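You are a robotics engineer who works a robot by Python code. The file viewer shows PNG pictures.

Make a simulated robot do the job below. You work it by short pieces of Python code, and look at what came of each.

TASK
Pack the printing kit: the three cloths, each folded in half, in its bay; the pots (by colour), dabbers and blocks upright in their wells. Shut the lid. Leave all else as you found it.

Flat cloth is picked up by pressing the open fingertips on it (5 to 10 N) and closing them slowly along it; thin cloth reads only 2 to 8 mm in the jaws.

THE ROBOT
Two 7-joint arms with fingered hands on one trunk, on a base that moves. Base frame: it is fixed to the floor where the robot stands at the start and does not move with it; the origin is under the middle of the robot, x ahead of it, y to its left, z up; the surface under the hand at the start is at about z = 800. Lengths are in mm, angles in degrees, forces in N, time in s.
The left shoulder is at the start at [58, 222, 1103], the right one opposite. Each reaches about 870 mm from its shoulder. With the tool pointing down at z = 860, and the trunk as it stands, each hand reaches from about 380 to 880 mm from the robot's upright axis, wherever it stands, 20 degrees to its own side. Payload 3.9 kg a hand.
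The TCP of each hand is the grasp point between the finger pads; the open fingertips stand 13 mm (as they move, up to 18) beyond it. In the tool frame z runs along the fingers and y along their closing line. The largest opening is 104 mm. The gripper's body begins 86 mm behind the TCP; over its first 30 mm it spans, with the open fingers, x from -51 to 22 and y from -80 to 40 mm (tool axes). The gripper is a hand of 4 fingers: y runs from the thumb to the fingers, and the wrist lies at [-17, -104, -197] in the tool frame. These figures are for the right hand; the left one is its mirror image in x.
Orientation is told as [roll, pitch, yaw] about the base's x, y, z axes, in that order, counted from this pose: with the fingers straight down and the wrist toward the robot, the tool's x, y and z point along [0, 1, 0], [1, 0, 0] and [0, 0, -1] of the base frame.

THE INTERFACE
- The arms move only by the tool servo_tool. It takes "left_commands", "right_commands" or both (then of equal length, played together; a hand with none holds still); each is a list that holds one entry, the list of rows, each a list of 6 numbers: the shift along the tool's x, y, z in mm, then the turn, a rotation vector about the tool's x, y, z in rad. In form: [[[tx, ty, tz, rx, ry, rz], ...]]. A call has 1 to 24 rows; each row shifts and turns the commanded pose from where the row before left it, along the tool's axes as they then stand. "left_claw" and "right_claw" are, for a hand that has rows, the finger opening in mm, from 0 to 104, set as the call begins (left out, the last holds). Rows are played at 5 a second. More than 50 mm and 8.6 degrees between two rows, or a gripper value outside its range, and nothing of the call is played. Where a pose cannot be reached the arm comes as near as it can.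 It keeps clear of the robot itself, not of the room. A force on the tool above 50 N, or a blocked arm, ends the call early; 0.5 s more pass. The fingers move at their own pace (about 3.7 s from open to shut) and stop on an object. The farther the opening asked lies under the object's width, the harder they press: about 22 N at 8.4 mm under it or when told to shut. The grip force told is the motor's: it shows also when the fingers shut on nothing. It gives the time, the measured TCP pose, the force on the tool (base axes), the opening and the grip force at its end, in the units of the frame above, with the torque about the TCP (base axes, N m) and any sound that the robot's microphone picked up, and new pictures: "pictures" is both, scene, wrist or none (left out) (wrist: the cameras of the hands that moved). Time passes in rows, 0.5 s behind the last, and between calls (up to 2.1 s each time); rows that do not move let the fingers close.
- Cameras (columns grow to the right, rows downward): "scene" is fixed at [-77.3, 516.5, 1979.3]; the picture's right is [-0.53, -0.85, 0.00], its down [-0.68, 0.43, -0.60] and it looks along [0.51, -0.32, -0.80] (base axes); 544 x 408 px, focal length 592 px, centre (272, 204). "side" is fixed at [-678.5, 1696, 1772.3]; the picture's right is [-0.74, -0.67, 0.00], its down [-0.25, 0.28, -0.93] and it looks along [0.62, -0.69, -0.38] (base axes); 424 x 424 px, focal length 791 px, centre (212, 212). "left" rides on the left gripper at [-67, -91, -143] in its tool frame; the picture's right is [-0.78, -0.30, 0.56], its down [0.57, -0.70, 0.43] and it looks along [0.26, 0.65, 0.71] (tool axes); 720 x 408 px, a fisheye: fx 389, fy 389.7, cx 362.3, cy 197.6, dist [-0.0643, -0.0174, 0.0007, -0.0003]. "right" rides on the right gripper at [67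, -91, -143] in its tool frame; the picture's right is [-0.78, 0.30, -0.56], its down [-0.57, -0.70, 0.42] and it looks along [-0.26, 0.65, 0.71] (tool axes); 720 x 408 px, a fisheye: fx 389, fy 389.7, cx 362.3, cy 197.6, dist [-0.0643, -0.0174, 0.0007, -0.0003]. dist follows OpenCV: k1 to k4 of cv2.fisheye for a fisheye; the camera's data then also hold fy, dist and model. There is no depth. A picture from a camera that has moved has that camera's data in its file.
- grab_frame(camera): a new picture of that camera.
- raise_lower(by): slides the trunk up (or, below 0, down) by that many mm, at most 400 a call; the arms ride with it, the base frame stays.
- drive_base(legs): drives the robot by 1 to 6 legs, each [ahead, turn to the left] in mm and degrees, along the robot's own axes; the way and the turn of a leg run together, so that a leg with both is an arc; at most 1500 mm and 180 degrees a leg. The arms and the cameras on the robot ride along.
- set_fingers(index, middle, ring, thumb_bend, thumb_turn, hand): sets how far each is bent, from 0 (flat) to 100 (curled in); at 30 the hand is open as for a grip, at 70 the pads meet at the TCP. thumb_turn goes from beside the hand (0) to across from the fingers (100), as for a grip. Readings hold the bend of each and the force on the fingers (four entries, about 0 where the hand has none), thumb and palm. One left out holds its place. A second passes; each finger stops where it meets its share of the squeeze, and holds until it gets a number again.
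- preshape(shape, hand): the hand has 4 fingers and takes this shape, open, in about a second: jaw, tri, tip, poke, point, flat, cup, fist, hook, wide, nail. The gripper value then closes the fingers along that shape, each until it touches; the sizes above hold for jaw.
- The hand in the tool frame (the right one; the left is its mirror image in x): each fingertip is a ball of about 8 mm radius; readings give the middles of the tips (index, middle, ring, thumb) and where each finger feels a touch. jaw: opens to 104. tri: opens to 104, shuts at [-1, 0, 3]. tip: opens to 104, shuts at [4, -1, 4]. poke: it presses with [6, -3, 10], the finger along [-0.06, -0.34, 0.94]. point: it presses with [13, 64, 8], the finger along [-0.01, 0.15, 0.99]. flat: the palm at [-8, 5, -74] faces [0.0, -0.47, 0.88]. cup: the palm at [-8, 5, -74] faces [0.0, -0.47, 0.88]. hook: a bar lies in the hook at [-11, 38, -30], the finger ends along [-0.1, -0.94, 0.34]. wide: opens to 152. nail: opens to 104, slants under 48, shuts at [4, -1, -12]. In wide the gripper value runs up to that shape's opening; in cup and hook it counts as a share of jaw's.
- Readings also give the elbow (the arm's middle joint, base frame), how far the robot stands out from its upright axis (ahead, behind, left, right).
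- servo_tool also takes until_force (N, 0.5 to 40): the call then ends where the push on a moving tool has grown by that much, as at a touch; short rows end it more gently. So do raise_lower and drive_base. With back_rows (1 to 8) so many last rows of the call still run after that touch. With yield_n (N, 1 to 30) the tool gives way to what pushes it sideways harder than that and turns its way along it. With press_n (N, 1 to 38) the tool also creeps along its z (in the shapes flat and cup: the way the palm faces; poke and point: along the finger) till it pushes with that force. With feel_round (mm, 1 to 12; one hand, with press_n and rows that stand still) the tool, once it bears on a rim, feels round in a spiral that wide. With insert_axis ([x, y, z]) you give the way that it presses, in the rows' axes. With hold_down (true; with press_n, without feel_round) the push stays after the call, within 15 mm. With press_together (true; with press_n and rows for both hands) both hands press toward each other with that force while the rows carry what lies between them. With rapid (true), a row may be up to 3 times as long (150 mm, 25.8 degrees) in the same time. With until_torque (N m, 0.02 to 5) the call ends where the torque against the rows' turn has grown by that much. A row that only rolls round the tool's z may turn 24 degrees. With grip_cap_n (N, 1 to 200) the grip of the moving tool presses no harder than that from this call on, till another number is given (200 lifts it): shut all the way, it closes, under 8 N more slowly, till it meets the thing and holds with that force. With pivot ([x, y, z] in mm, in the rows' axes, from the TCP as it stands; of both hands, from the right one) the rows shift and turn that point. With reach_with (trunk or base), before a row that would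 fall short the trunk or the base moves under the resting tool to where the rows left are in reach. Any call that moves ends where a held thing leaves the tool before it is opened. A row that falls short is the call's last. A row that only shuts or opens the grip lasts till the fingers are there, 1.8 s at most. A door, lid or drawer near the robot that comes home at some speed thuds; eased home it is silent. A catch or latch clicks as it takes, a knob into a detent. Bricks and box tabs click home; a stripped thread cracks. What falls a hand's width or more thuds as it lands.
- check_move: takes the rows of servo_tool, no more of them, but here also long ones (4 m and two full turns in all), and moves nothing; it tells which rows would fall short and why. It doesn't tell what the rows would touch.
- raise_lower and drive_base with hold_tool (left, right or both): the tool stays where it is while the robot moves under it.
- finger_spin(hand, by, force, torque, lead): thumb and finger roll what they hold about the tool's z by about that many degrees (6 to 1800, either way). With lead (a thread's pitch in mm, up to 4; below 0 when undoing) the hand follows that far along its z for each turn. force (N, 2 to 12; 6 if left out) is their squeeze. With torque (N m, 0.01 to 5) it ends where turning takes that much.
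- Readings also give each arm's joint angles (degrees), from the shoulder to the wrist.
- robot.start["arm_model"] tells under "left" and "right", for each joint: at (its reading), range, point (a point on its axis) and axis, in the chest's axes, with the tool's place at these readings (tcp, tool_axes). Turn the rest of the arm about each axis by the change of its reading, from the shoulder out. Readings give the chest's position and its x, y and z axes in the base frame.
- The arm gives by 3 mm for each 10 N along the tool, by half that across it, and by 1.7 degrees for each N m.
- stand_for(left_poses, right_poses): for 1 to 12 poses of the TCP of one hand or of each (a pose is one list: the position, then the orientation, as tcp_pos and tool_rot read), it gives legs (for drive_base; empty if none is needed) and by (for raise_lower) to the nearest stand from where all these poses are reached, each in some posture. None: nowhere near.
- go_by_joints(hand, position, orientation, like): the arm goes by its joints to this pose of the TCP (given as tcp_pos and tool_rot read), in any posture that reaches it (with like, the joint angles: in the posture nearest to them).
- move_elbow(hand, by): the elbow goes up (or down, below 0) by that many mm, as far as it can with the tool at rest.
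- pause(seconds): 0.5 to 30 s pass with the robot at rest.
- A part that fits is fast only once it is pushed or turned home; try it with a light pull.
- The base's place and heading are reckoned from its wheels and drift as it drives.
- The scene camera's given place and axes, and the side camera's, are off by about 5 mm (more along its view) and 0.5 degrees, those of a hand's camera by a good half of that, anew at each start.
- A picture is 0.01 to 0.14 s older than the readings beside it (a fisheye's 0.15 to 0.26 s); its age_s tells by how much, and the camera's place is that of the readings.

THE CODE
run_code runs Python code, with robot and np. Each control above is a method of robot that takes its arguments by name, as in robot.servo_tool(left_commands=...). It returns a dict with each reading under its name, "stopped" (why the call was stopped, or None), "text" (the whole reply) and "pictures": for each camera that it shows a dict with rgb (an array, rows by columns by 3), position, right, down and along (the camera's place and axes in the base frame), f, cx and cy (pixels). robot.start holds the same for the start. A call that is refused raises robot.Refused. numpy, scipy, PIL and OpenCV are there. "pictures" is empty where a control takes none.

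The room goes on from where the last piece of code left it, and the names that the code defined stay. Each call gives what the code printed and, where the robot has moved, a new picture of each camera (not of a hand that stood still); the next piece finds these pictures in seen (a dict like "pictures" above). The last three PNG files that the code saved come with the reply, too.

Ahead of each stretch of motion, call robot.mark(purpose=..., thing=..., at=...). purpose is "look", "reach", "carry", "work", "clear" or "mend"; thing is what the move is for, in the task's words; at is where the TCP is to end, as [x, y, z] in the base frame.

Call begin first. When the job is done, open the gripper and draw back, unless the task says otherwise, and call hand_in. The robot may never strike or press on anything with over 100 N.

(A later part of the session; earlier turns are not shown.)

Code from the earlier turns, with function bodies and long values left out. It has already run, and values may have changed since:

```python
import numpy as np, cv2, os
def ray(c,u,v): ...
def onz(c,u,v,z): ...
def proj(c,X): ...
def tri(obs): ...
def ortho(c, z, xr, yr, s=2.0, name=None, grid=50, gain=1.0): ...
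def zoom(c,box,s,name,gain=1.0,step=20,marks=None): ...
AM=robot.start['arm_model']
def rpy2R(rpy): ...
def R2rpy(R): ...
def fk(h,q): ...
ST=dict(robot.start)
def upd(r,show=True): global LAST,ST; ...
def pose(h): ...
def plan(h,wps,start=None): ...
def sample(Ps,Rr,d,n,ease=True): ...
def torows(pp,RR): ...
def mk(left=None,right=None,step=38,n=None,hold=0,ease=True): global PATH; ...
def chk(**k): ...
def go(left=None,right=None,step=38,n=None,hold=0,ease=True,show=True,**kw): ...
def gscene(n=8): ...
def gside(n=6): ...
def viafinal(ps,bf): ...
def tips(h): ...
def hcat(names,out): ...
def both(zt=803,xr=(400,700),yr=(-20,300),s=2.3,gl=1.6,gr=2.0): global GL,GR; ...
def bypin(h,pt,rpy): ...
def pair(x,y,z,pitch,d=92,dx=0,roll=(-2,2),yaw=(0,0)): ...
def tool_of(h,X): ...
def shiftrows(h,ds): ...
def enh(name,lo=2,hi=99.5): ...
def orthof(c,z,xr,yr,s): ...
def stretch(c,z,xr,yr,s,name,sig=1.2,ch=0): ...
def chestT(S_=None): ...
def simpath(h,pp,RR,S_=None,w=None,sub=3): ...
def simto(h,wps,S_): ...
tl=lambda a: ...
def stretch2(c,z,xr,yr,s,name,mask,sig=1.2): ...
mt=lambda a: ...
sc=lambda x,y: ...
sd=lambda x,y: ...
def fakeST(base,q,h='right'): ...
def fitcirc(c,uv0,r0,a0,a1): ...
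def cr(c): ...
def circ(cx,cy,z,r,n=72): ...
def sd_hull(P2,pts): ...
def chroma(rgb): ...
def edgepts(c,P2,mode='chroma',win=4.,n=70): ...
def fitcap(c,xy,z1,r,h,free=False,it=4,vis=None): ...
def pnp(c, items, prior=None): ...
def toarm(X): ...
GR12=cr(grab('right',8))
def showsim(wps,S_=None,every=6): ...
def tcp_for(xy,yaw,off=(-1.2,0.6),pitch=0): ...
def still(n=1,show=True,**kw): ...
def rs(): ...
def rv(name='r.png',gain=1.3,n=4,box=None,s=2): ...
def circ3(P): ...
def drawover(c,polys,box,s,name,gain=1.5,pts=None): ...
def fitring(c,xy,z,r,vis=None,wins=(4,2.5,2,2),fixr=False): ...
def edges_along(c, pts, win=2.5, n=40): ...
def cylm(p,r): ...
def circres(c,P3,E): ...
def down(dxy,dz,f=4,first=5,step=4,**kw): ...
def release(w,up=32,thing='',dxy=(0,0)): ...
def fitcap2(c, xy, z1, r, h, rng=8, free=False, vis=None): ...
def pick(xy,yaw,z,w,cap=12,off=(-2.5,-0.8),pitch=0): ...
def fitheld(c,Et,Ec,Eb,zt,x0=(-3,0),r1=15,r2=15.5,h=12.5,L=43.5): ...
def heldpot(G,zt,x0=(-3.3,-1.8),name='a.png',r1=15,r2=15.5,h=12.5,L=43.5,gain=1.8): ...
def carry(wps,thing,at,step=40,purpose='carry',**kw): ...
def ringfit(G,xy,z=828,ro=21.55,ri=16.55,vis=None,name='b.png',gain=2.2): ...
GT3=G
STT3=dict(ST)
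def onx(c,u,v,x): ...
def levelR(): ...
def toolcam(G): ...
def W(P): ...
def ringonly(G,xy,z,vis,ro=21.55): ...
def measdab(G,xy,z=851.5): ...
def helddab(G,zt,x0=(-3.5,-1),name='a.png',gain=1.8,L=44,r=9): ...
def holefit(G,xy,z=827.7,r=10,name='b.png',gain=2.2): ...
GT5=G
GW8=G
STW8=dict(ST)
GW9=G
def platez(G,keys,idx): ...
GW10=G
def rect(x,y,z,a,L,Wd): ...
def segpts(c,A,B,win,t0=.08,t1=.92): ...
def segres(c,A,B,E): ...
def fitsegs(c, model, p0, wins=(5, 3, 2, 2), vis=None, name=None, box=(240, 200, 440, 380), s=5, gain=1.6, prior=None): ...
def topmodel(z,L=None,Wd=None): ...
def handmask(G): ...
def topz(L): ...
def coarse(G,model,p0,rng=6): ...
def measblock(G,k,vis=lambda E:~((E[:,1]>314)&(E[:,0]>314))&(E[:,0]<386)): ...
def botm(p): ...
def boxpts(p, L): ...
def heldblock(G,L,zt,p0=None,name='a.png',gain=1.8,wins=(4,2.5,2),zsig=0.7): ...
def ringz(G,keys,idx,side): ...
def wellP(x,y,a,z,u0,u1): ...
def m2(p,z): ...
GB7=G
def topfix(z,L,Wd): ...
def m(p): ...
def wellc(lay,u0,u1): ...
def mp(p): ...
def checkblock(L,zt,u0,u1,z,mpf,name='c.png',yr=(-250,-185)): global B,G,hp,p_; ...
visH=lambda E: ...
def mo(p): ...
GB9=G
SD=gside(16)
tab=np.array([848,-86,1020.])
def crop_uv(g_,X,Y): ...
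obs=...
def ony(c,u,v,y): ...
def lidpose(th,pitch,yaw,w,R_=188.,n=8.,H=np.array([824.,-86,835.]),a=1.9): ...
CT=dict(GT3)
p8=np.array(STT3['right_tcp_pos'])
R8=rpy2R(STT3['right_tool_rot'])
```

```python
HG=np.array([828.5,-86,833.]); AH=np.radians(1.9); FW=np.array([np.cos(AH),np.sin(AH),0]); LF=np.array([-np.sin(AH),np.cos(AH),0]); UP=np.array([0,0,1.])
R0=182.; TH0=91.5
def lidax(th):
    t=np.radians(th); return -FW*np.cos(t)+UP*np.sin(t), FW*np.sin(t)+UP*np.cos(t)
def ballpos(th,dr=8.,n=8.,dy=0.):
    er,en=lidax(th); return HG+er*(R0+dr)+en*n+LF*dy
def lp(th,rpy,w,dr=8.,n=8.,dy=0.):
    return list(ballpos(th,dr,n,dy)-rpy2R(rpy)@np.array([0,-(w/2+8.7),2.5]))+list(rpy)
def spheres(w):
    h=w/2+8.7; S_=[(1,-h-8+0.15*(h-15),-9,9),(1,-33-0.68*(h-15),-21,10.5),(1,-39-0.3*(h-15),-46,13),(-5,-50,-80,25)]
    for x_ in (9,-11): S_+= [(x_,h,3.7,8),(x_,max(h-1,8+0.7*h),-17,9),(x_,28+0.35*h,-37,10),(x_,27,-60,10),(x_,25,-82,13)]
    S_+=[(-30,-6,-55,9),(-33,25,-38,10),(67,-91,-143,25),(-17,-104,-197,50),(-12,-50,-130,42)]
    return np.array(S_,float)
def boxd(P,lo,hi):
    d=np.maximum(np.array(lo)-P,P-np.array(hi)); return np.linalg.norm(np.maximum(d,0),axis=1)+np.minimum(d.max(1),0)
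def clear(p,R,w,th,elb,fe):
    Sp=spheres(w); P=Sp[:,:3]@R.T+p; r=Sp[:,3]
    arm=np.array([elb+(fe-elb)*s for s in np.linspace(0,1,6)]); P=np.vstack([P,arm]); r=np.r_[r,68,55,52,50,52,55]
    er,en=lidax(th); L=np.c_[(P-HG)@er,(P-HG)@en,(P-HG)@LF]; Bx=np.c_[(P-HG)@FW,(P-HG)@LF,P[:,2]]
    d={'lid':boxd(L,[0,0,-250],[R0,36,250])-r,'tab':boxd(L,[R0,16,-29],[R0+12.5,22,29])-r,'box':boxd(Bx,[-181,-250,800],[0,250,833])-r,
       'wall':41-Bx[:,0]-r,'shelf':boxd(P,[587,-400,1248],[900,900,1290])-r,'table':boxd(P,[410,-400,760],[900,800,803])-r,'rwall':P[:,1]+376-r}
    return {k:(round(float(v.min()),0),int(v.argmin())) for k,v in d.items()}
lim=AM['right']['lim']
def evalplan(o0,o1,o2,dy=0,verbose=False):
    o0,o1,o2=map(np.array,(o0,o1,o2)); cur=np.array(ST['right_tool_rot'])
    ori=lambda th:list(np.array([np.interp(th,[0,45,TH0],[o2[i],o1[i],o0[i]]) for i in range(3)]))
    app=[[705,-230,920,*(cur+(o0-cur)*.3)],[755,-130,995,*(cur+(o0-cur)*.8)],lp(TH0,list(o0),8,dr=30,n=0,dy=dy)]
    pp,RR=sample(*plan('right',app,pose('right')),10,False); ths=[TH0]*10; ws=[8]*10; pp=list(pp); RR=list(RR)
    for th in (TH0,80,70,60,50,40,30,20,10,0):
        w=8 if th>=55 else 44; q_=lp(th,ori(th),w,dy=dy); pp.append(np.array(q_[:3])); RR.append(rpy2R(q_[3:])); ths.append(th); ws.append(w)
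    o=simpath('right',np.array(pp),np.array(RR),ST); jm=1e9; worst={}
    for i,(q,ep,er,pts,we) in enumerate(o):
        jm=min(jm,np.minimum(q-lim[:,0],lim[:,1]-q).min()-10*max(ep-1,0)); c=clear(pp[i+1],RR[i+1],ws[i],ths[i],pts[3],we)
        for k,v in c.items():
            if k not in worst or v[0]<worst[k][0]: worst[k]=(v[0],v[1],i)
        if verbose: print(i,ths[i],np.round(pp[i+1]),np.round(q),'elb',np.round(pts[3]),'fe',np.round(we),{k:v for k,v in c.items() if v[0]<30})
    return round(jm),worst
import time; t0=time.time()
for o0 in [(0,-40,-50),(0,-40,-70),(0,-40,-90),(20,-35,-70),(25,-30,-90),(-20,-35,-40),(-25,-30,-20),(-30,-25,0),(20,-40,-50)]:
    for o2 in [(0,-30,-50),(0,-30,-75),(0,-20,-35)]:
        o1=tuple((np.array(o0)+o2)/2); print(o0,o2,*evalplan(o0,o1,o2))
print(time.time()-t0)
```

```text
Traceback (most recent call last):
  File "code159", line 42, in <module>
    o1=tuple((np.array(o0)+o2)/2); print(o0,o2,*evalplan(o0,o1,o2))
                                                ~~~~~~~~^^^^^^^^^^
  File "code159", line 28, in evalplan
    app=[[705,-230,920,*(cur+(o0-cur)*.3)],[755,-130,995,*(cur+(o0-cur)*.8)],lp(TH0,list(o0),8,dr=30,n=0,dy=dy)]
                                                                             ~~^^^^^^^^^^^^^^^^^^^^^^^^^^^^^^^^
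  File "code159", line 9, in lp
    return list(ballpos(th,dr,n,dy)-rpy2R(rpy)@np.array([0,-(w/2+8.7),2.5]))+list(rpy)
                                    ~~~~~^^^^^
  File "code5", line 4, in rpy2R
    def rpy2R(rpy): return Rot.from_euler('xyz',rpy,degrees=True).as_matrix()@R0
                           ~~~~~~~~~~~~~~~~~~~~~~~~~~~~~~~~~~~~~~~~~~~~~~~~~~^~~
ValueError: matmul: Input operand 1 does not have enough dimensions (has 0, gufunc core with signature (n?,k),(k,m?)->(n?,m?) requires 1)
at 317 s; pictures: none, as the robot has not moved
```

```python
R0=np.array([[0,1,0],[1,0,0],[0,0,-1.]]); RL=182.
print(pose('right'), R2rpy(pose('right')[1]))
def ballpos(th,dr=8.,n=8.,dy=0.):
    er,en=lidax(th); return HG+er*(RL+dr)+en*n+LF*dy
def clear(p,R,w,th,elb,fe):
    Sp=spheres(w); P=Sp[:,:3]@R.T+p; r=Sp[:,3]
    arm=np.array([elb+(fe-elb)*s for s in np.linspace(0,1,6)]); P=np.vstack([P,arm]); r=np.r_[r,68,55,52,50,52,55]
    er,en=lidax(th); L=np.c_[(P-HG)@er,(P-HG)@en,(P-HG)@LF]; Bx=np.c_[(P-HG)@FW,(P-HG)@LF,P[:,2]]
    d={'lid':boxd(L,[0,0,-250],[RL,36,250])-r,'tab':boxd(L,[RL,16,-29],[RL+12.5,22,29])-r,'box':boxd(Bx,[-181,-250,800],[0,250,833])-r,
       'wall':41-Bx[:,0]-r,'shelf':boxd(P,[587,-400,1248],[900,900,1290])-r,'table':boxd(P,[410,-400,760],[900,800,803])-r,'rwall':P[:,1]+376-r}
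    return {k:(int(round(float(v.min()))),int(v.argmin())) for k,v in d.items()}
t0=time.time()
for o0 in [(0,-40,-50),(0,-40,-70),(0,-40,-90),(20,-35,-70),(25,-30,-90),(-20,-35,-40),(-25,-30,-20),(-30,-25,0),(20,-40,-50)]:
    for o2 in [(0,-30,-50),(0,-30,-75),(0,-20,-35)]:
        o1=tuple((np.array(o0)+o2)/2); jm,wo=evalplan(o0,o1,o2); print(o0,o2,jm,{k:v for k,v in wo.items() if v[0]<40})
print(time.time()-t0)
```

```text
(array([ 695.2, -288.4,  880.7]), array([[ 1.,  0., -0.],
       [ 0., -1.,  0.],
       [-0., -0., -1.]])) [  0.    0.4 -88.2]
(0, -40, -50) (0, -30, -50) 9 {'lid': (-6, 4, 19), 'tab': (-7, 0, 19), 'box': (12, 0, 19), 'wall': (0, 4, 10), 'shelf': (-5, 24, 9), 'table': (36, 0, 19)}
(0, -40, -50) (0, -30, -75) 4 {'lid': (-6, 4, 19), 'tab': (-11, 1, 19), 'box': (9, 0, 19), 'wall': (0, 4, 10), 'shelf': (-5, 24, 9), 'table': (36, 0, 19)}
(0, -40, -50) (0, -20, -35) 10 {'lid': (-16, 4, 19), 'tab': (-7, 0, 19), 'box': (14, 0, 19), 'wall': (0, 4, 10), 'shelf': (-5, 24, 9), 'table': (38, 0, 19)}
(0, -40, -70) (0, -30, -50) 4 {'lid': (-6, 4, 19), 'tab': (-7, 0, 19), 'box': (12, 0, 19), 'wall': (-13, 16, 10), 'shelf': (-5, 24, 9), 'table': (36, 0, 19)}
(0, -40, -70) (0, -30, -75) 2 {'lid': (-6, 4, 19), 'tab': (-11, 1, 19), 'box': (9, 0, 19), 'wall': (-13, 16, 10), 'shelf': (-5, 24, 9), 'table': (36, 0, 19)}
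(0, -40, -70) (0, -20, -35) 4 {'lid': (-16, 4, 19), 'tab': (-7, 0, 19), 'box': (14, 0, 19), 'wall': (-13, 16, 10), 'shelf': (-5, 24, 9), 'table': (38, 0, 19)}
(0, -40, -90) (0, -30, -50) 2 {'lid': (-6, 4, 19), 'tab': (-7, 0, 19), 'box': (12, 0, 19), 'wall': (-69, 16, 10), 'shelf': (-27, 20, 9), 'table': (36, 0, 19)}
(0, -40, -90) (0, -30, -75) 2 {'lid': (-6, 4, 19), 'tab': (-11, 1, 19), 'box': (9, 0, 19), 'wall': (-69, 16, 10), 'shelf': (-27, 20, 9), 'table': (36, 0, 19)}
(0, -40, -90) (0, -20, -35) 2 {'lid': (-16, 4, 19), 'tab': (-7, 0, 19), 'box': (14, 0, 19), 'wall': (-69, 16, 10), 'shelf': (-27, 20, 9), 'table': (38, 0, 19)}
(20, -35, -70) (0, -30, -50) 9 {'lid': (-6, 4, 19), 'tab': (-7, 0, 19), 'box': (12, 0, 19), 'wall': (5, 4, 10), 'shelf': (-7, 24, 9), 'table': (36, 0, 19)}
(20, -35, -70) (0, -30, -75) 5 {'lid': (-6, 4, 19), 'tab': (-11, 1, 19), 'box': (9, 0, 19), 'wall': (5, 4, 10), 'shelf': (-7, 24, 9), 'table': (36, 0, 19)}
(20, -35, -70) (0, -20, -35) 11 {'lid': (-16, 4, 19), 'tab': (-7, 0, 19), 'box': (14, 0, 19), 'wall': (5, 4, 10), 'shelf': (-7, 24, 9), 'table': (38, 0, 19)}
(25, -30, -90) (0, -30, -50) 7 {'lid': (-6, 4, 19), 'tab': (-7, 0, 19), 'box': (12, 0, 19), 'wall': (-1, 16, 10), 'shelf': (-14, 24, 9), 'table': (36, 0, 19)}
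(25, -30, -90) (0, -30, -75) 2 {'lid': (-6, 4, 19), 'tab': (-11, 1, 19), 'box': (9, 0, 19), 'wall': (-1, 16, 10), 'shelf': (-14, 24, 9), 'table': (36, 0, 19)}
(25, -30, -90) (0, -20, -35) 7 {'lid': (-16, 4, 19), 'tab': (-7, 0, 19), 'box': (14, 0, 19), 'wall': (-1, 16, 10), 'shelf': (-14, 24, 9), 'table': (38, 0, 19)}
(-20, -35, -40) (0, -30, -50) 9 {'lid': (-6, 4, 19), 'tab': (-7, 0, 19), 'box': (12, 0, 19), 'wall': (-10, 6, 10), 'shelf': (-17, 24, 9), 'table': (36, 0, 19)}
(-20, -35, -40) (0, -30, -75) 4 {'lid': (-6, 4, 19), 'tab': (-11, 1, 19), 'box': (9, 0, 19), 'wall': (-10, 6, 10), 'shelf': (-17, 24, 9), 'table': (36, 0, 19)}
(-20, -35, -40) (0, -20, -35) 12 {'lid': (-16, 4, 19), 'tab': (-7, 0, 19), 'box': (14, 0, 19), 'wall': (-10, 6, 10), 'shelf': (-17, 24, 9), 'table': (38, 0, 19)}
(-25, -30, -20) (0, -30, -50) 9 {'lid': (-6, 4, 19), 'tab': (-7, 0, 19), 'box': (12, 0, 19), 'wall': (-13, 6, 10), 'shelf': (-26, 24, 9), 'table': (36, 0, 19)}
(-25, -30, -20) (0, -30, -75) 4 {'lid': (-6, 4, 19), 'tab': (-11, 1, 19), 'box': (9, 0, 19), 'wall': (-13, 6, 10), 'shelf': (-26, 24, 9), 'table': (36, 0, 19)}
(-25, -30, -20) (0, -20, -35) 12 {'lid': (-16, 4, 19), 'tab': (-7, 0, 19), 'box': (14, 0, 19), 'wall': (-13, 6, 10), 'shelf': (-26, 24, 9), 'table': (38, 0, 19)}
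(-30, -25, 0) (0, -30, -50) 9 {'lid': (-6, 4, 13), 'tab': (-7, 0, 19), 'box': (12, 0, 19), 'wall': (-11, 6, 10), 'shelf': (-32, 24, 9), 'table': (36, 0, 19)}
(-30, -25, 0) (0, -30, -75) 4 {'lid': (-6, 4, 13), 'tab': (-11, 1, 19), 'box': (9, 0, 19), 'wall': (-11, 6, 10), 'shelf': (-32, 24, 9), 'table': (36, 0, 19)}
(-30, -25, 0) (0, -20, -35) 12 {'lid': (-16, 4, 19), 'tab': (-7, 0, 19), 'box': (14, 0, 19), 'wall': (-11, 6, 10), 'shelf': (-32, 24, 9), 'table': (38, 0, 19)}
(20, -40, -50) (0, -30, -50) 8 {'lid': (-6, 4, 19), 'tab': (-7, 0, 19), 'box': (12, 0, 19), 'wall': (2, 4, 10), 'shelf': (8, 24, 9), 'table': (36, 0, 19)}
(20, -40, -50) (0, -30, -75) 4 {'lid': (-6, 4, 19), 'tab': (-11, 1, 19), 'box': (9, 0, 19), 'wall': (2, 4, 10), 'shelf': (8, 24, 9), 'table': (36, 0, 19)}
(20, -40, -50) (0, -20, -35) 8 {'lid': (-16, 4, 19), 'tab': (-7, 9, 13), 'box': (14, 0, 19), 'wall': (2, 4, 10), 'shelf': (8, 24, 9), 'table': (38, 0, 19)}
5.598243951797485
at 317 s; pictures: none, as the robot has not moved
```

```python
def evalplan(o0,o1,o2,dy=0,verbose=False,w2=52,w1=8):
    o0,o1,o2=map(np.array,(o0,o1,o2)); cur=np.array(ST['right_tool_rot'])
    ori=lambda th:list(np.array([np.interp(th,[0,45,TH0],[o2[i],o1[i],o0[i]]) for i in range(3)]))
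    app=[[705,-230,920,*(cur+(o0-cur)*.3)],[755,-130,995,*(cur+(o0-cur)*.85)],lp(TH0,list(o0),w1,dr=20,n=-8,dy=dy)]
    pp,RR=sample(*plan('right',app,pose('right')),10,False); ths=[TH0]*10; ws=[w1]*10; pp=list(pp); RR=list(RR)
    for th in (TH0,80,70,60,50,40,30,20,10,0):
        w=w1 if th>=55 else w2; q_=lp(th,ori(th),w,dy=dy); pp.append(np.array(q_[:3])); RR.append(rpy2R(q_[3:])); ths.append(th); ws.append(w)
    o=simpath('right',np.array(pp),np.array(RR),ST,sub=2); jm=1e9; worst={}
    for i,(q,ep,er,pts,we) in enumerate(o):
        jm=min(jm,np.minimum(q-lim[:,0],lim[:,1]-q).min()-10*max(ep-1,0)); c=clear(pp[i+1],RR[i+1],ws[i],ths[i],pts[3],we)
        for k,v in c.items():
            if k not in worst or v[0]<worst[k][0]: worst[k]=(v[0],v[1],i)
        if verbose: print(i,ths[i],np.round(pp[i+1]),np.round(q),'elb',np.round(pts[3]),'fe',np.round(we),{k:v for k,v in c.items() if v[0]<30})
    return round(jm,1),worst
need={'lid':3,'tab':-1,'box':5,'wall':7,'shelf':30,'table':25,'rwall':30}
def cost(v):
    jm,wo=evalplan(v[0:3],v[3:6],v[6:9],dy=float(np.clip(v[9],-12,14)))
    return max(0,14-jm)*1.5+sum(max(0,need[k]-wo[k][0])*(0.5 if k=='shelf' else 1.5) for k in need)+0.02*(np.abs(v[0:3]-v[3:6]).sum()+np.abs(v[3:6]-v[6:9]).sum())
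rng=np.random.default_rng(0); t0=time.time(); res=[]
for v0 in ([20,-45,-50,10,-40,-50,0,-40,-45,5],[25,-45,-35,10,-42,-35,-10,-40,-35,5]):
    v=np.array(v0,float); c0=cost(v)
    for it in range(130):
        v2=v+rng.normal(0,1,10)*np.array([7,4,7]*3+[4])*(rng.random(10)<0.4); c2=cost(v2)
        if c2<c0: v,c0=v2,c2
    res.append((c0,v)); print(round(c0,1),np.round(v),evalplan(v[0:3],v[3:6],v[6:9],float(np.clip(v[9],-12,14))),round(time.time()-t0))
v=min(res,key=lambda r:r[0])[1]; evalplan(v[0:3],v[3:6],v[6:9],float(np.clip(v[9],-12,14)),True)
```

```text
28.4 [ 29. -54. -60.   1. -40. -38.  19. -49. -54.   9.] (np.float64(2.5), {'lid': (-1, 0, 10), 'tab': (-3, 0, 19), 'box': (12, 0, 19), 'wall': (7, 4, 10), 'shelf': (32, 22, 9), 'table': (33, 0, 19), 'rwall': (70, 11, 0)}) 30
30.9 [ 19. -54. -44. -12. -43. -29. -12. -45. -24.  11.] (np.float64(2.2), {'lid': (0, 0, 10), 'tab': (-3, 0, 19), 'box': (12, 0, 19), 'wall': (4, 4, 10), 'shelf': (33, 22, 10), 'table': (33, 0, 19), 'rwall': (70, 11, 0)}) 68
0 91.5 [ 698. -266.  896.] [  68.  110.  -84.   90. -115.   77.  -77.] elb [ 340. -197. 1197.] fe [ 673. -189. 1121.] {}
1 91.5 [ 702. -244.  910.] [  69.  112.  -83.   98. -123.   79.  -71.] elb [ 334. -197. 1201.] fe [ 663. -144. 1124.] {}
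2 91.5 [ 707. -223.  925.] [  69.  113.  -82.  106. -131.   82.  -66.] elb [ 330. -198. 1203.] fe [ 650. -105. 1124.] {}
3 91.5 [ 713. -203.  939.] [  69.  113.  -81.  112. -138.   83.  -62.] elb [ 328. -198. 1205.] fe [ 635.  -73. 1122.] {}
4 91.5 [ 721. -184.  952.] [  69.  113.  -80.  117. -145.   84.  -59.] elb [ 329. -198. 1205.] fe [ 622.  -45. 1117.] {}
5 91.5 [ 731. -165.  966.] [  69.  112.  -80.  121. -153.   86.  -57.] elb [ 333. -197. 1203.] fe [ 610.  -20. 1110.] {}
6 91.5 [ 743. -146.  981.] [  69.  111.  -79.  124. -160.   87.  -56.] elb [ 339. -196. 1201.] fe [ 602.    0. 1103.] {}
7 91.5 [ 759. -126.  999.] [ -32.  124.   19.  118. -157.   85.  -45.] elb [ 360. -160. 1244.] fe [ 606.   25. 1094.] {}
8 91.5 [ 788. -105. 1021.] [ -38.  131.   24.  113. -157.   83.  -42.] elb [ 379. -134. 1261.] fe [ 624.   43. 1100.] {'lid': (29, 4)}
9 91.5 [ 827.  -83. 1047.] [ -43.  137.   28.  107. -158.   79.  -41.] elb [ 399. -106. 1271.] fe [ 652.   59. 1110.] {'lid': (18, 0), 'tab': (24, 4), 'wall': (22, 4)}
10 91.5 [ 843.  -82. 1034.] [ -49.  141.   31.  102. -157.   78.  -38.] elb [ 415.  -91. 1268.] fe [ 669.   61. 1096.] {'lid': (-1, 0), 'tab': (6, 9), 'wall': (7, 4)}
11 80 [ 806.  -83. 1033.] [ -38.  133.   26.  111. -155.   78.  -47.] elb [ 384. -124. 1269.] fe [ 634.   53. 1117.] {'lid': (2, 0), 'tab': (3, 9)}
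12 70 [ 775.  -85. 1025.] [ -27.  125.   20.  118. -154.   80.  -56.] elb [ 357. -154. 1255.] fe [ 606.   45. 1129.] {'lid': (4, 0), 'tab': (1, 9)}
13 60 [ 745.  -85. 1012.] [  -5.  119.    1.  125. -153.   81.  -64.] elb [ 335. -178. 1237.] fe [ 581.   37. 1133.] {'lid': (6, 4), 'tab': (-2, 9)}
14 50 [ 731.  -97. 1008.] [   2.  129.   -9.  126. -145.   74.  -62.] elb [ 323. -154. 1279.] fe [ 578.   28. 1141.] {'lid': (8, 0), 'tab': (3, 0)}
15 40 [707. -98. 986.] [   2.  130.  -13.  131. -146.   75.  -58.] elb [ 321. -151. 1284.] fe [ 558.   32. 1118.] {'lid': (9, 0), 'tab': (2, 0)}
16 30 [685. -99. 960.] [  -1.  127.  -14.  136. -154.   82.  -50.] elb [ 327. -159. 1270.] fe [ 534.   37. 1081.] {'lid': (9, 0), 'tab': (0, 0)}
17 20 [ 668. -100.  932.] [ -21.  128.   -2.  136. -159.   88.  -39.] elb [ 353. -150. 1265.] fe [ 517.   45. 1037.] {'lid': (9, 0), 'tab': (-1, 0)}
18 10 [ 656. -100.  901.] [ -45.  139.   12.  133. -159.   94.  -22.] elb [ 404. -105. 1267.] fe [507.  56. 983.] {'lid': (8, 0), 'tab': (-2, 0)}
19 0 [ 650. -101.  869.] [ -62.  144.   21.  128. -161.  100.  -13.] elb [ 438.  -89. 1235.] fe [501.  61. 934.] {'lid': (8, 0), 'tab': (-3, 0), 'box': (12, 0)}
at 317 s; pictures: none, as the robot has not moved
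```

```python
BODY=[(-30,-6,-55,9),(-33,25,-38,10),(67,-91,-143,25),(-17,-104,-197,50),(-12,-50,-130,42),(-5,-45,-85,25),(-15,20,-95,22)]
CURL=lambda x_:[(x_,-6,-54,8),(x_,10,-32,9),(x_,30,-38,10),(x_,27,-62,10),(x_,25,-82,13)]
TUCK=[(0,-36,-48,14),(0,-20,-28,10)]
def model(mode,w):
    if mode=='tri':
        h=w/2+8.7; return np.array([0,-h,2.5]),np.array(list(map(tuple,spheres(w)))+[(-15,20,-95,22)],float)
    if mode=='thumb':
        S_=spheres(w); h=w/2+8.7; return np.array([0,-h,2.5]),np.array(list(map(tuple,S_[:3]))+CURL(10)+CURL(-11)+BODY,float)
    if mode=='point':
        return np.array([13,63,0.]),np.array([(13,61.5,-9,8),(13,59,-19,9),(13,50,-40,10),(12,38,-60,10),(12,26,-82,13)]+CURL(-11)+TUCK+BODY,float)
    if mode=='poke':
        return np.array([6.5,0,2.5]),np.array([(7,3,-6,8),(8,8,-17,9),(10,25,-37,10),(11,27,-60,10),(12,25,-82,13)]+CURL(-11)+TUCK+BODY,float)
def clear2(Sp,p,R,th,elb,fe):
    P=Sp[:,:3]@R.T+p; r=Sp[:,3]
    arm=np.array([elb+(fe-elb)*s for s in np.linspace(0,1,6)]); P=np.vstack([P,arm]); r=np.r_[r,68,55,52,50,52,55]
    er,en=lidax(th); L=np.c_[(P-HG)@er,(P-HG)@en,(P-HG)@LF]; Bx=np.c_[(P-HG)@FW,(P-HG)@LF,P[:,2]]
    d={'lid':boxd(L,[0,0,-250],[RL,36,250])-r,'tab':boxd(L,[RL,16,-29],[RL+12.5,22,29])-r,'box':boxd(Bx,[-181,-250,800],[0,250,833])-r,
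       'wall':41-Bx[:,0]-r,'shelf':boxd(P,[587,-400,1248],[900,900,1290])-r,'table':boxd(P,[410,-400,760],[900,800,803])-r,'rwall':P[:,1]+376-r}
    return {k:(round(float(v.min()),1),int(v.argmin())) for k,v in d.items()}
def evalp(mode,v,verbose=False,fine=False):
    o0,o1,o2=v[0:3],v[3:6],v[6:9]; dy=float(np.clip(v[9],-14,14)); cur=np.array(ST['right_tool_rot'])
    ori=lambda th:[np.interp(th,[0,45,TH0],[o2[i],o1[i],o0[i]]) for i in range(3)]
    wf=lambda th:(8 if th>=55 else 52) if mode=='tri' else 20
    def P_(th,dr=8,n=8):
        R=rpy2R(ori(th)); return ballpos(th,dr,n,dy)-R@model(mode,wf(th))[0],R
    ph,Rh=P_(TH0,20,-8)
    app=[[705,-230,920,*(cur+(o0-cur)*.3)],[755,-130,995,*(cur+(o0-cur)*.85)],[*ph,*o0]]
    na=10 if fine else 5
    pp,RR=sample(*plan('right',app,pose('right')),na,False); ths=[TH0]*na; pp=list(pp); RR=list(RR)
    for th in ((TH0,80,70,60,50,40,30,20,10,0) if fine else (TH0,60,30,0)):
        a,b=P_(th); pp.append(a); RR.append(b); ths.append(th)
    o=simpath('right',np.array(pp),np.array(RR),ST,sub=2); jm=1e9; worst={}; Q=[np.array(ST['right_joint angles'])]
    for i,(q,ep,er,pts,we) in enumerate(o):
        jm=min(jm,np.minimum(q-lim[:,0],lim[:,1]-q).min()-10*max(ep-1,0)); c=clear2(model(mode,wf(ths[i]))[1],pp[i+1],RR[i+1],ths[i],pts[3],we); Q.append(q)
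        for k,u in c.items():
            if k not in worst or u[0]<worst[k][0]: worst[k]=(u[0],u[1],i)
        if verbose: print(i,ths[i],np.round(pp[i+1]),np.round(q),'elb',np.round(pts[3]),'fe',np.round(we),{k:u for k,u in c.items() if u[0]<30})
    Q=np.array(Q); return round(jm,1),worst,round(np.abs(np.diff(Q,axis=0)).sum()),round(np.abs(Q[1:,5]).min())
def cost2(mode,v):
    jm,wo,tr,q6=evalp(mode,v)
    return max(0,14-jm)*1.5+sum(max(0,need[k]-wo[k][0])*(0.5 if k=='shelf' else 1.5) for k in need)+0.03*tr+max(0,18-q6)
need={'lid':0,'tab':-1,'box':3,'wall':7,'shelf':25,'table':20,'rwall':30}
t0=time.time(); RES={}
for mode in ('tri','thumb','point','poke'):
    cands=[]
    for it in range(110):
        o0=np.array([rng.uniform(-30,70),rng.uniform(-55,10),rng.uniform(-95,25)]); v=np.r_[o0,o0,o0,0]; cands.append((cost2(mode,v),v))
    cands.sort(key=lambda r:r[0]); RES[mode]=cands[:3]
    print(mode,[(round(c),np.round(v[:3]).tolist()) for c,v in cands[:5]],round(time.time()-t0))
```

```text
tri [(47, [44.0, -16.0, -92.0]), (48, [-15.0, -49.0, -42.0]), (51, [48.0, -10.0, -93.0]), (57, [32.0, -45.0, 5.0]), (61, [44.0, 2.0, -95.0])] 19
thumb [(37, [8.0, -44.0, -66.0]), (44, [29.0, -36.0, -91.0]), (47, [34.0, -17.0, -83.0]), (51, [64.0, 4.0, -87.0]), (52, [33.0, -21.0, -76.0])] 32
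point [(42, [49.0, -6.0, -91.0]), (45, [6.0, -25.0, -64.0]), (46, [22.0, -16.0, -82.0]), (47, [9.0, -24.0, -69.0]), (50, [11.0, -16.0, -69.0])] 46
poke [(40, [46.0, -16.0, -91.0]), (43, [-26.0, -45.0, -34.0]), (44, [57.0, -22.0, -28.0]), (45, [17.0, -25.0, -74.0]), (46, [11.0, -35.0, -69.0])] 59
at 317 s; pictures: none, as the robot has not moved
```

```python
t0=time.time(); BEST={}
for mode,starts in (('tri',[[44,-16,-92],[-15,-49,-42],[32,-45,5]]),('thumb',[[8,-44,-66],[34,-17,-83]])):
    for s0 in starts:
        o0=np.array(s0,float); v=np.r_[o0,o0,o0,0]; c0=cost2(mode,v)
        for it in range(110):
            if rng.random()<0.3: d_=np.r_[np.tile(rng.normal(0,1,3)*[6,5,7],3),0]
            else: d_=rng.normal(0,1,10)*np.array([8,6,9]*3+[5])*(rng.random(10)<0.35)
            c2=cost2(mode,v+d_)
            if c2<c0: v,c0=v+d_,c2
        BEST[(mode,tuple(s0))]=(c0,v); jm,wo,tr,q6=evalp(mode,v)
        print(mode,round(c0,1),np.round(v).tolist(),'jm',jm,'travel',tr,'q6',q6,{k:u for k,u in wo.items() if u[0]<35},round(time.time()-t0))
```

```text
tri 27.4 [45.0, -25.0, -87.0, 36.0, -13.0, -98.0, 44.0, -15.0, -100.0, -5.0] jm 11.5 travel 381 q6 78 {'lid': (3.0, 9, 5), 'tab': (-7.6, 0, 8), 'box': (12.2, 0, 8), 'wall': (12.4, 4, 5), 'shelf': (20.4, 24, 4)} 9
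tri 34.3 [12.0, -49.0, -64.0, -4.0, -37.0, -63.0, -22.0, -49.0, -32.0, 2.0] jm 4.1 travel 428 q6 83 {'lid': (0.0, 0, 5), 'tab': (-3.7, 0, 8), 'box': (9.8, 0, 8), 'wall': (5.3, 4, 5), 'shelf': (25.1, 23, 4), 'table': (32.0, 0, 8)} 20
tri 42.1 [32.0, -45.0, 12.0, 30.0, -56.0, 6.0, 36.0, -40.0, -9.0, 8.0] jm 13.1 travel 558 q6 12 {'lid': (0.9, 0, 5), 'tab': (-1.3, 0, 8), 'box': (14.6, 0, 8), 'wall': (-4.7, 15, 5), 'table': (33.2, 0, 8)} 29
thumb 32.5 [23.0, -44.0, -58.0, 10.0, -46.0, -67.0, 12.0, -48.0, -58.0, 12.0] jm 2.2 travel 427 q6 79 {'lid': (1.6, 0, 5), 'tab': (-2.3, 0, 8), 'box': (10.8, 0, 8), 'wall': (20.9, 5, 5), 'shelf': (27.6, 24, 4), 'table': (30.7, 1, 8)} 39
thumb 25.1 [50.0, -22.0, -73.0, 23.0, -25.0, -70.0, 29.0, -7.0, -57.0, 0.0] jm 10.7 travel 375 q6 48 {'lid': (1.3, 4, 8), 'tab': (-5.1, 0, 8), 'box': (15.8, 0, 8), 'wall': (29.4, 0, 5), 'shelf': (19.5, 24, 4)} 47
at 317 s; pictures: none, as the robot has not moved
```

```python
def evalp(mode,v,verbose=False,fine=False,w=40):
    o0,o1,o2=v[0:3],v[3:6],v[6:9]; dy=float(np.clip(v[9],-14,14)); cur=np.array(ST['right_tool_rot'])
    ori=lambda th:[np.interp(th,[0,45,TH0],[o2[i],o1[i],o0[i]]) for i in range(3)]
    cp,Sp=model(mode,w)
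    def P_(th,dr=8,n=8):
        R=rpy2R(ori(th)); return ballpos(th,dr,n,dy)-R@cp,R
    ph,Rh=P_(TH0,19,-2)
    app=[[705,-230,920,*(cur+(o0-cur)*.35)],[760,-140,1000,*(cur+(o0-cur)*.9)],[*ph,*o0]]
    na=10 if fine else 5
    pp,RR=sample(*plan('right',app,pose('right')),na,False); ths=[TH0]*na; pp=list(pp); RR=list(RR)
    for th in ((TH0,80,70,60,50,40,30,20,10,0) if fine else (TH0,60,30,0)):
        a,b=P_(th); pp.append(a); RR.append(b); ths.append(th)
    o=simpath('right',np.array(pp),np.array(RR),ST,sub=2); jm=1e9; worst={}; Q=[np.array(ST['right_joint angles'])]
    for i,(q,ep,er,pts,we) in enumerate(o):
        jm=min(jm,np.minimum(q-lim[:,0],lim[:,1]-q).min()-10*max(ep-1,0)); c=clear2(Sp,pp[i+1],RR[i+1],ths[i],pts[3],we); Q.append(q)
        fi=clear2(Sp[3:],pp[i+1],RR[i+1],ths[i],pts[3],we); c['other']=min(fi['lid'],fi['tab'])
        for k,u in c.items():
            if k not in worst or u[0]<worst[k][0]: worst[k]=(u[0],u[1],i)
        if verbose: print(i,ths[i],np.round(pp[i+1]),np.round(q),'elb',np.round(pts[3]),'fe',np.round(we),{k:u for k,u in c.items() if u[0]<35})
    Q=np.array(Q); global LP; LP=(np.array(pp),np.array(RR))
    return round(jm,1),worst,round(np.abs(np.diff(Q,axis=0)).sum()),round(np.abs(Q[1:,5]).min())
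need={'lid':0,'tab':-3,'box':3,'wall':8,'shelf':30,'table':20,'rwall':30,'other':8}
def cost3(mode,v,w):
    jm,wo,tr,q6=evalp(mode,v,w=w)
    return max(0,13-jm)*1.5+sum(max(0,need[k]-wo[k][0])*(0.5 if k=='shelf' else 1.2) for k in need)+0.03*tr+max(0,18-q6)
t0=time.time(); B3_={}
for mode,w_,v0 in (('tri',58,[48,-25,-87,40,-18,-95,44,-15,-100,10]),('tri',44,[48,-25,-87,40,-18,-95,44,-15,-100,10]),('thumb',30,[52,-22,-75,35,-22,-72,40,-15,-70,12])):
    v=np.array(v0,float); c0=cost3(mode,v,w_)
    for it in range(170):
        if rng.random()<0.3: d_=np.r_[np.tile(rng.normal(0,1,3)*[5,4,6],3),0]
        else: d_=rng.normal(0,1,10)*np.array([7,5,8]*3+[4])*(rng.random(10)<0.35)
        c2=cost3(mode,v+d_,w_)
        if c2<c0: v,c0=v+d_,c2
    B3_[(mode,w_)]=(c0,v); jm,wo,tr,q6=evalp(mode,v,w=w_)
    print(mode,w_,round(c0,1),np.round(v).tolist(),'jm',jm,'travel',tr,'q6',q6,{k:u for k,u in wo.items() if u[0]<35},round(time.time()-t0))
for k,(c0,v) in B3_.items():
    print(k); evalp(k[0],v,True,True,w=k[1])
    r=robot.check_move(right_commands=[torows(*LP)]); print([l for l in r['text'].split('\n') if 'fingertips' not in l])
```

```text
111. -150.   96.  -28.] elb [ 393. -176. 1190.] fe [ 663.   32. 1158.] {'lid': (6.0, 0), 'tab': (5.6, 0), 'shelf': (31.5, 24), 'other': (17.5, 6)}
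12 70 [ 763. -113. 1027.] [  75.  102.  -74.  117. -148.  100.  -26.] elb [ 378. -183. 1194.] fe [ 638.   36. 1153.] {'lid': (7.0, 0), 'tab': (4.2, 0), 'shelf': (34.8, 24), 'other': (20.0, 6)}
13 60 [ 731. -113. 1014.] [  74.  105.  -75.  122. -147.  103.  -22.] elb [ 366. -187. 1197.] fe [ 615.   40. 1142.] {'lid': (7.7, 0), 'tab': (2.7, 0), 'other': (22.6, 6)}
14 50 [ 703. -114.  996.] [  72.  107.  -76.  126. -146.  105.  -18.] elb [ 358. -190. 1198.] fe [ 596.   44. 1125.] {'lid': (8.0, 0), 'tab': (1.0, 0), 'other': (25.3, 6)}
15 40 [ 678. -115.  973.] [  70.  108.  -78.  130. -145.  105.  -13.] elb [ 351. -193. 1198.] fe [ 578.   45. 1104.] {'lid': (8.0, 0), 'tab': (-0.5, 0), 'other': (26.1, 1)}
16 30 [ 657. -116.  945.] [  68.  109.  -80.  133. -146.  104.   -7.] elb [ 346. -195. 1197.] fe [ 562.   42. 1079.] {'lid': (7.9, 0), 'tab': (-2.0, 0), 'other': (22.5, 1)}
17 20 [ 642. -117.  914.] [  65.  109.  -83.  135. -147.  102.   -0.] elb [ 348. -196. 1192.] fe [ 550.   40. 1050.] {'lid': (7.5, 0), 'tab': (-3.6, 0), 'other': (19.2, 1)}
18 10 [ 632. -118.  881.] [  61.  107.  -85.  134. -150.  100.    6.] elb [ 356. -195. 1184.] fe [ 543.   38. 1018.] {'lid': (6.7, 0), 'tab': (-5.2, 0), 'other': (16.3, 1)}
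19 0 [ 627. -118.  846.] [  58.  103.  -88.  132. -152.   98.   12.] elb [ 368. -193. 1171.] fe [541.  36. 986.] {'lid': (5.6, 0), 'tab': (-6.8, 0), 'box': (13.0, 0), 'table': (28.1, 9), 'other': (14.1, 1)}
['every row is in reach']
('tri', 44)
0 91.5 [ 697. -269.  893.] [  67.  111.  -85.   88. -111.   75.  -76.] elb [ 335. -198. 1199.] fe [ 668. -206. 1122.] {}
1 91.5 [ 700. -250.  906.] [  68.  114.  -84.   96. -115.   74.  -67.] elb [ 323. -199. 1204.] fe [ 655. -177. 1128.] {}
2 91.5 [ 705. -230.  920.] [  69.  116.  -82.  102. -120.   74.  -59.] elb [ 314. -200. 1208.] fe [ 644. -148. 1134.] {}
3 91.5 [ 711. -210.  935.] [  69.  117.  -81.  108. -125.   75.  -52.] elb [ 309. -200. 1211.] fe [ 633. -118. 1138.] {}
4 91.5 [ 721. -188.  951.] [  70.  117.  -80.  112. -130.   77.  -45.] elb [ 310. -200. 1211.] fe [ 626.  -87. 1141.] {}
5 91.5 [ 733. -167.  969.] [  71.  115.  -78.  116. -136.   79.  -39.] elb [ 317. -199. 1210.] fe [ 622.  -58. 1143.] {}
6 91.5 [ 747. -150.  986.] [  72.  113.  -77.  118. -141.   81.  -34.] elb [ 327. -197. 1207.] fe [ 621.  -34. 1144.] {}
7 91.5 [ 765. -137. 1005.] [  72.  111.  -76.  118. -146.   83.  -31.] elb [ 339. -195. 1204.] fe [ 626.  -17. 1147.] {}
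8 91.5 [ 794. -128. 1024.] [  74.  106.  -75.  113. -147.   83.  -32.] elb [ 359. -189. 1199.] fe [ 647.   -8. 1159.] {'lid': (31.6, 4), 'shelf': (28.9, 24), 'other': (31.6, 1)}
9 91.5 [ 830. -122. 1045.] [  75.  101.  -74.  106. -150.   82.  -34.] elb [ 383. -181. 1193.] fe [ 675.   -4. 1172.] {'lid': (17.6, 0), 'tab': (20.2, 0), 'wall': (24.5, 4), 'shelf': (19.8, 24), 'other': (21.4, 6)}
10 91.5 [ 840. -121. 1033.] [  74.   99.  -75.  104. -151.   82.  -33.] elb [ 392. -177. 1189.] fe [ 685.   -3. 1161.] {'lid': (4.4, 0), 'tab': (7.6, 0), 'wall': (14.8, 4), 'shelf': (28.5, 23), 'other': (8.9, 6)}
11 80 [ 801. -122. 1032.] [  75.  103.  -74.  111. -147.   87.  -33.] elb [ 373. -184. 1196.] fe [ 658.    3. 1166.] {'lid': (6.3, 0), 'tab': (5.9, 0), 'shelf': (23.9, 24), 'other': (10.6, 6)}
12 70 [ 768. -123. 1025.] [  75.  107.  -74.  116. -145.   91.  -32.] elb [ 359. -189. 1200.] fe [ 636.    8. 1164.] {'lid': (7.5, 0), 'tab': (4.2, 0), 'shelf': (24.7, 24), 'other': (12.5, 6)}
13 60 [ 736. -124. 1012.] [  74.  109.  -75.  121. -143.   95.  -30.] elb [ 347. -192. 1203.] fe [ 617.   13. 1157.] {'lid': (8.1, 0), 'tab': (2.4, 0), 'shelf': (33.4, 24), 'other': (14.9, 6)}
14 50 [ 708. -125.  994.] [  73.  110.  -76.  124. -141.   98.  -27.] elb [ 340. -194. 1204.] fe [ 602.   18. 1143.] {'lid': (8.2, 0), 'tab': (0.4, 0), 'other': (17.5, 6)}
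15 40 [ 682. -126.  971.] [  71.  111.  -78.  128. -141.  100.  -23.] elb [ 336. -196. 1204.] fe [ 587.   22. 1121.] {'lid': (7.9, 0), 'tab': (-1.4, 0), 'other': (16.6, 1)}
16 30 [ 661. -127.  944.] [  69.  111.  -80.  131. -142.  100.  -16.] elb [ 336. -197. 1202.] fe [ 572.   25. 1092.] {'lid': (7.4, 0), 'tab': (-3.0, 0), 'other': (15.0, 1)}
17 20 [ 645. -127.  915.] [  66.  110.  -83.  132. -145.  101.   -9.] elb [ 344. -196. 1195.] fe [ 562.   29. 1059.] {'lid': (6.6, 0), 'tab': (-4.6, 0), 'other': (13.4, 1)}
18 10 [ 634. -127.  882.] [  63.  106.  -85.  132. -147.  102.   -2.] elb [ 358. -194. 1184.] fe [ 557.   34. 1023.] {'lid': (5.6, 0), 'tab': (-6.2, 0), 'other': (12.0, 1)}
19 0 [ 629. -127.  849.] [  60.  101.  -87.  129. -150.  102.    5.] elb [ 377. -190. 1167.] fe [557.  38. 986.] {'lid': (4.3, 0), 'tab': (-7.8, 0), 'box': (11.8, 0), 'table': (34.1, 9), 'other': (10.5, 1)}
['every row is in reach']
('thumb', 30)
0 91.5 [ 697. -268.  893.] [  67.  111.  -85.   89. -112.   75.  -76.] elb [ 336. -198. 1198.] fe [ 669. -200. 1121.] {}
1 91.5 [ 701. -248.  907.] [  68.  113.  -83.   97. -118.   76.  -67.] elb [ 326. -199. 1204.] fe [ 657. -165. 1126.] {}
2 91.5 [ 706. -228.  922.] [  69.  115.  -82.  104. -124.   77.  -60.] elb [ 320. -199. 1207.] fe [ 646. -132. 1130.] {}
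3 91.5 [ 713. -208.  938.] [  70.  116.  -81.  109. -130.   78.  -54.] elb [ 316. -199. 1209.] fe [ 635. -101. 1134.] {}
4 91.5 [ 723. -188.  955.] [  70.  115.  -79.  114. -135.   80.  -49.] elb [ 317. -199. 1209.] fe [ 627.  -72. 1136.] {}
5 91.5 [ 736. -169.  973.] [  71.  114.  -78.  117. -141.   82.  -45.] elb [ 324. -198. 1207.] fe [ 622.  -45. 1137.] {}
6 91.5 [ 751. -150.  991.] [  71.  112.  -77.  119. -148.   84.  -41.] elb [ 334. -196. 1205.] fe [ 620.  -21. 1136.] {}
7 91.5 [ 770. -131. 1009.] [  72.  109.  -76.  118. -151.   86.  -40.] elb [ 349. -193. 1201.] fe [ 627.   -1. 1140.] {}
8 91.5 [ 798. -113. 1028.] [  74.  104.  -75.  114. -153.   87.  -42.] elb [ 372. -185. 1195.] fe [ 647.   15. 1153.] {'shelf': (34.8, 24)}
9 91.5 [ 832.  -96. 1047.] [  75.   98.  -74.  108. -155.   87.  -45.] elb [ 398. -174. 1189.] fe [ 672.   29. 1165.] {'lid': (16.5, 0), 'tab': (19.7, 0), 'shelf': (26.0, 24)}
10 91.5 [ 842.  -96. 1036.] [  75.   96.  -74.  106. -156.   86.  -44.] elb [ 407. -170. 1184.] fe [ 683.   30. 1154.] {'lid': (3.2, 0), 'tab': (7.6, 0), 'wall': (27.6, 0), 'shelf': (33.4, 23), 'other': (34.8, 6)}
11 80 [ 804.  -97. 1034.] [  75.  101.  -74.  113. -153.   90.  -46.] elb [ 386. -179. 1192.] fe [ 653.   32. 1161.] {'lid': (5.1, 0), 'tab': (6.2, 0), 'shelf': (28.7, 24)}
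12 70 [ 772.  -98. 1027.] [  75.  104.  -74.  118. -150.   93.  -47.] elb [ 370. -185. 1198.] fe [ 630.   34. 1160.] {'lid': (6.5, 0), 'tab': (4.7, 0), 'shelf': (28.7, 24), 'other': (33.4, 1)}
13 60 [ 742.  -99. 1015.] [  75.  107.  -75.  123. -148.   96.  -47.] elb [ 357. -190. 1201.] fe [ 609.   37. 1154.] {'lid': (7.3, 0), 'tab': (3.1, 0), 'other': (31.4, 1)}
14 50 [ 714. -100.  997.] [  74.  109.  -75.  127. -147.   98.  -46.] elb [ 348. -193. 1203.] fe [ 591.   40. 1141.] {'lid': (7.7, 0), 'tab': (1.4, 0), 'other': (28.6, 1)}
15 40 [ 691. -100.  974.] [  72.  111.  -77.  131. -146.   97.  -44.] elb [ 336. -196. 1205.] fe [ 573.   37. 1124.] {'lid': (8.0, 0), 'tab': (-0.2, 0), 'other': (26.0, 1)}
16 30 [ 672. -101.  947.] [  70.  115.  -79.  135. -147.   92.  -41.] elb [ 320. -199. 1208.] fe [ 554.   27. 1104.] {'lid': (8.3, 0), 'tab': (-1.6, 0), 'other': (23.6, 1)}
17 20 [ 658. -102.  917.] [  67.  116.  -82.  137. -148.   87.  -38.] elb [ 312. -200. 1209.] fe [ 541.   18. 1080.] {'lid': (8.1, 0), 'tab': (-3.1, 0), 'other': (20.4, 1)}
18 10 [ 649. -103.  884.] [  64.  116.  -85.  137. -151.   82.  -35.] elb [ 312. -201. 1208.] fe [ 534.    9. 1054.] {'lid': (7.5, 0), 'tab': (-4.7, 0), 'other': (13.8, 1)}
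19 0 [ 646. -103.  850.] [  61.  115.  -87.  135. -154.   77.  -33.] elb [ 319. -201. 1202.] fe [ 533.    0. 1026.] {'lid': (6.4, 0), 'tab': (-6.1, 0), 'box': (14.0, 0), 'other': (8.2, 1)}
['every row is in reach']
at 317 s; pictures: scene, side
```

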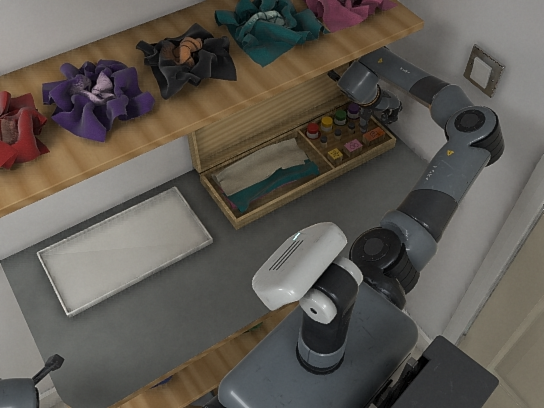

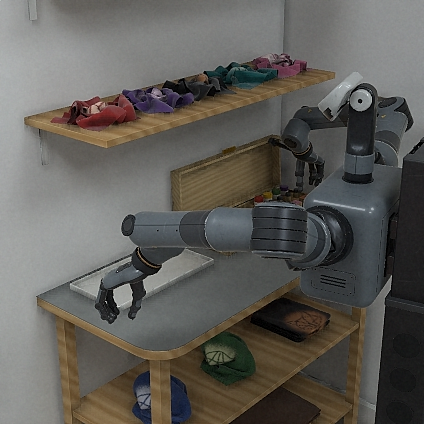

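```python
c0,VL=B3_[('tri',58)]; print(np.round(VL,1))
print(evalp('tri',VL,True,True,w=58))
```

```text
[  55.2  -17.7  -96.2   51.3  -16.6 -103.1   51.7   -5.7 -104.    10.2]
0 91.5 [ 697. -269.  892.] [  67.  111.  -85.   88. -111.   75.  -75.] elb [ 336. -198. 1198.] fe [ 669. -206. 1121.] {}
1 91.5 [ 700. -250.  905.] [  68.  114.  -84.   95. -115.   75.  -66.] elb [ 325. -199. 1204.] fe [ 658. -176. 1127.] {}
2 91.5 [ 705. -231.  919.] [  69.  115.  -82.  102. -120.   76.  -57.] elb [ 319. -199. 1207.] fe [ 648. -145. 1132.] {}
3 91.5 [ 711. -212.  934.] [  70.  116.  -81.  107. -125.   78.  -49.] elb [ 316. -199. 1209.] fe [ 639. -113. 1136.] {}
4 91.5 [ 720. -191.  950.] [  70.  115.  -80.  112. -131.   80.  -42.] elb [ 320. -199. 1208.] fe [ 633.  -81. 1138.] {}
5 91.5 [ 732. -171.  967.] [  71.  113.  -78.  115. -136.   84.  -36.] elb [ 329. -197. 1206.] fe [ 631.  -50. 1139.] {}
6 91.5 [ 747. -153.  985.] [  72.  110.  -77.  116. -142.   87.  -30.] elb [ 343. -194. 1202.] fe [ 631.  -22. 1139.] {}
7 91.5 [ 764. -137. 1004.] [  72.  107.  -76.  116. -147.   91.  -27.] elb [ 359. -190. 1198.] fe [ 637.    1. 1141.] {}
8 91.5 [ 791. -123. 1025.] [  74.  102.  -75.  112. -149.   92.  -29.] elb [ 380. -182. 1193.] fe [ 657.   15. 1154.] {'shelf': (34.4, 24)}
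9 91.5 [ 826. -111. 1047.] [  76.   96.  -74.  105. -152.   93.  -31.] elb [ 405. -170. 1187.] fe [ 683.   27. 1168.] {'lid': (17.4, 0), 'tab': (19.6, 0), 'wall': (33.5, 4), 'shelf': (23.8, 23), 'other': (29.0, 6)}
10 91.5 [ 835. -110. 1036.] [  75.   94.  -74.  103. -153.   92.  -30.] elb [ 413. -166. 1182.] fe [ 693.   28. 1157.] {'lid': (4.4, 0), 'tab': (7.0, 0), 'wall': (23.8, 4), 'shelf': (31.2, 23), 'other': (14.8, 6)}
11 80 [ 796. -112. 1034.] [  75.   99.  -74.  111. -150.   96.  -28.] elb [ 393. -176. 1190.] fe [ 663.   32. 1158.] {'lid': (6.0, 0), 'tab': (5.6, 0), 'shelf': (31.5, 24), 'other': (17.5, 6)}
12 70 [ 763. -113. 1027.] [  75.  102.  -74.  117. -148.  100.  -26.] elb [ 378. -183. 1194.] fe [ 638.   36. 1153.] {'lid': (7.0, 0), 'tab': (4.2, 0), 'shelf': (34.8, 24), 'other': (20.0, 6)}
13 60 [ 731. -113. 1014.] [  74.  105.  -75.  122. -147.  103.  -22.] elb [ 366. -187. 1197.] fe [ 615.   40. 1142.] {'lid': (7.7, 0), 'tab': (2.7, 0), 'other': (22.6, 6)}
14 50 [ 703. -114.  996.] [  72.  107.  -76.  126. -146.  105.  -18.] elb [ 358. -190. 1198.] fe [ 596.   44. 1125.] {'lid': (8.0, 0), 'tab': (1.0, 0), 'other': (25.3, 6)}
15 40 [ 678. -115.  973.] [  70.  108.  -78.  130. -145.  105.  -13.] elb [ 351. -193. 1198.] fe [ 578.   45. 1104.] {'lid': (8.0, 0), 'tab': (-0.5, 0), 'other': (26.1, 1)}
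16 30 [ 657. -116.  945.] [  68.  109.  -80.  133. -146.  104.   -7.] elb [ 346. -195. 1197.] fe [ 562.   42. 1079.] {'lid': (7.9, 0), 'tab': (-2.0, 0), 'other': (22.5, 1)}
17 20 [ 642. -117.  914.] [  65.  109.  -83.  135. -147.  102.   -0.] elb [ 348. -196. 1192.] fe [ 550.   40. 1050.] {'lid': (7.5, 0), 'tab': (-3.6, 0), 'other': (19.2, 1)}
18 10 [ 632. -118.  881.] [  61.  107.  -85.  134. -150.  100.    6.] elb [ 356. -195. 1184.] fe [ 543.   38. 1018.] {'lid': (6.7, 0), 'tab': (-5.2, 0), 'other': (16.3, 1)}
19 0 [ 627. -118.  846.] [  58.  103.  -88.  132. -152.   98.   12.] elb [ 368. -193. 1171.] fe [541.  36. 986.] {'lid': (5.6, 0), 'tab': (-6.8, 0), 'box': (13.0, 0), 'table': (28.1, 9), 'other': (14.1, 1)}
(np.float64(9.4), {'lid': (4.4, 0, 10), 'tab': (-6.8, 0, 19), 'box': (13.0, 0, 19), 'wall': (23.8, 4, 10), 'shelf': (23.8, 23, 9), 'table': (28.1, 9, 19), 'rwall': (56.3, 11, 0), 'other': (14.1, 1, 19)}, 390, 75)
at 317 s; pictures: none, as the robot has not moved
```

```python
O0=np.array([55,-19,-96.]); O1=np.array([52,-17,-102.]); O2=np.array([52,-9,-103.]); DY=9.
ori=lambda th:[float(np.interp(th,[0,45,TH0],[O2[i],O1[i],O0[i]])) for i in range(3)]
THUMB=np.array(ST['right_fingertips'][3]); print(THUMB)
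def lidwp(th,dr=8.,n=8.):
    o=ori(th); return [float(a) for a in ballpos(th,dr,n,DY)-rpy2R(o)@THUMB]+o
cur=np.array(ST['right_tool_rot']); hv=lidwp(TH0,19,-5); print(np.round(hv,1))
wps=[[705,-230,920,*(cur+(O0-cur)*.35)],[760,-140,1000,*(cur+(O0-cur)*.9)],hv]
ok=chk(right=wps,step=32)
o=simpath('right',*PATH['right'])
print(min(clear2(model('tri',58)[1],PATH['right'][0][i+1],PATH['right'][1][i+1],TH0,x_[3][3],x_[4])[k][0] for i,x_ in enumerate(o) for k in('shelf','lid','wall','rwall')))
if ok:
    robot.mark(purpose='reach',thing='lid',at=lidwp(TH0)[:3])
    go(right=wps,step=32,hold=2,show=False); rs(); print(tips('right'))
    G=rv(gain=1.6,n=10); GL1=G; STL1=dict(ST)
    SD=gside(10); zoom(SD,(150,70,330,230),6,'c.png',gain=1.4,step=0)
```

```text
[ -0.8 -37.4   3.4]
[ 822.5 -111.1 1048.7   55.   -19.   -96. ]
check: ['every row is in reach']
19.5
t 320.0 tcp [822.0, -110.9, 1048.8] [54.8, -19.1, -96.2] F [-1.1, -0.4, -1.1] T [-0.11, -0.19, 0.14] w 57.9 gf 0.1 
  ff [0.0, 0.0, 0.0, 0.0, 0.0, 0.0] tips [[9.5, 35.8, 3.9], [-11.3, 37.0, 4.2], [-31.2, -6.7, -53.5], [-0.8, -37.4, 3.4]] 
  touch None q [76.2, 96.7, -73.9, 106.2, -152.2, 93.5, -31.8] elb [403.9, -171.1, 1187.9] stopped None
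[[ 827.2 -143.7 1065.7]
 [ 814.7 -149.1 1049.9]
 [ 761.5  -96.2 1051.7]
 [ 828.   -76.9 1034.1]]
at 320 s; pictures: scene, right, side, r.png, c.png
```

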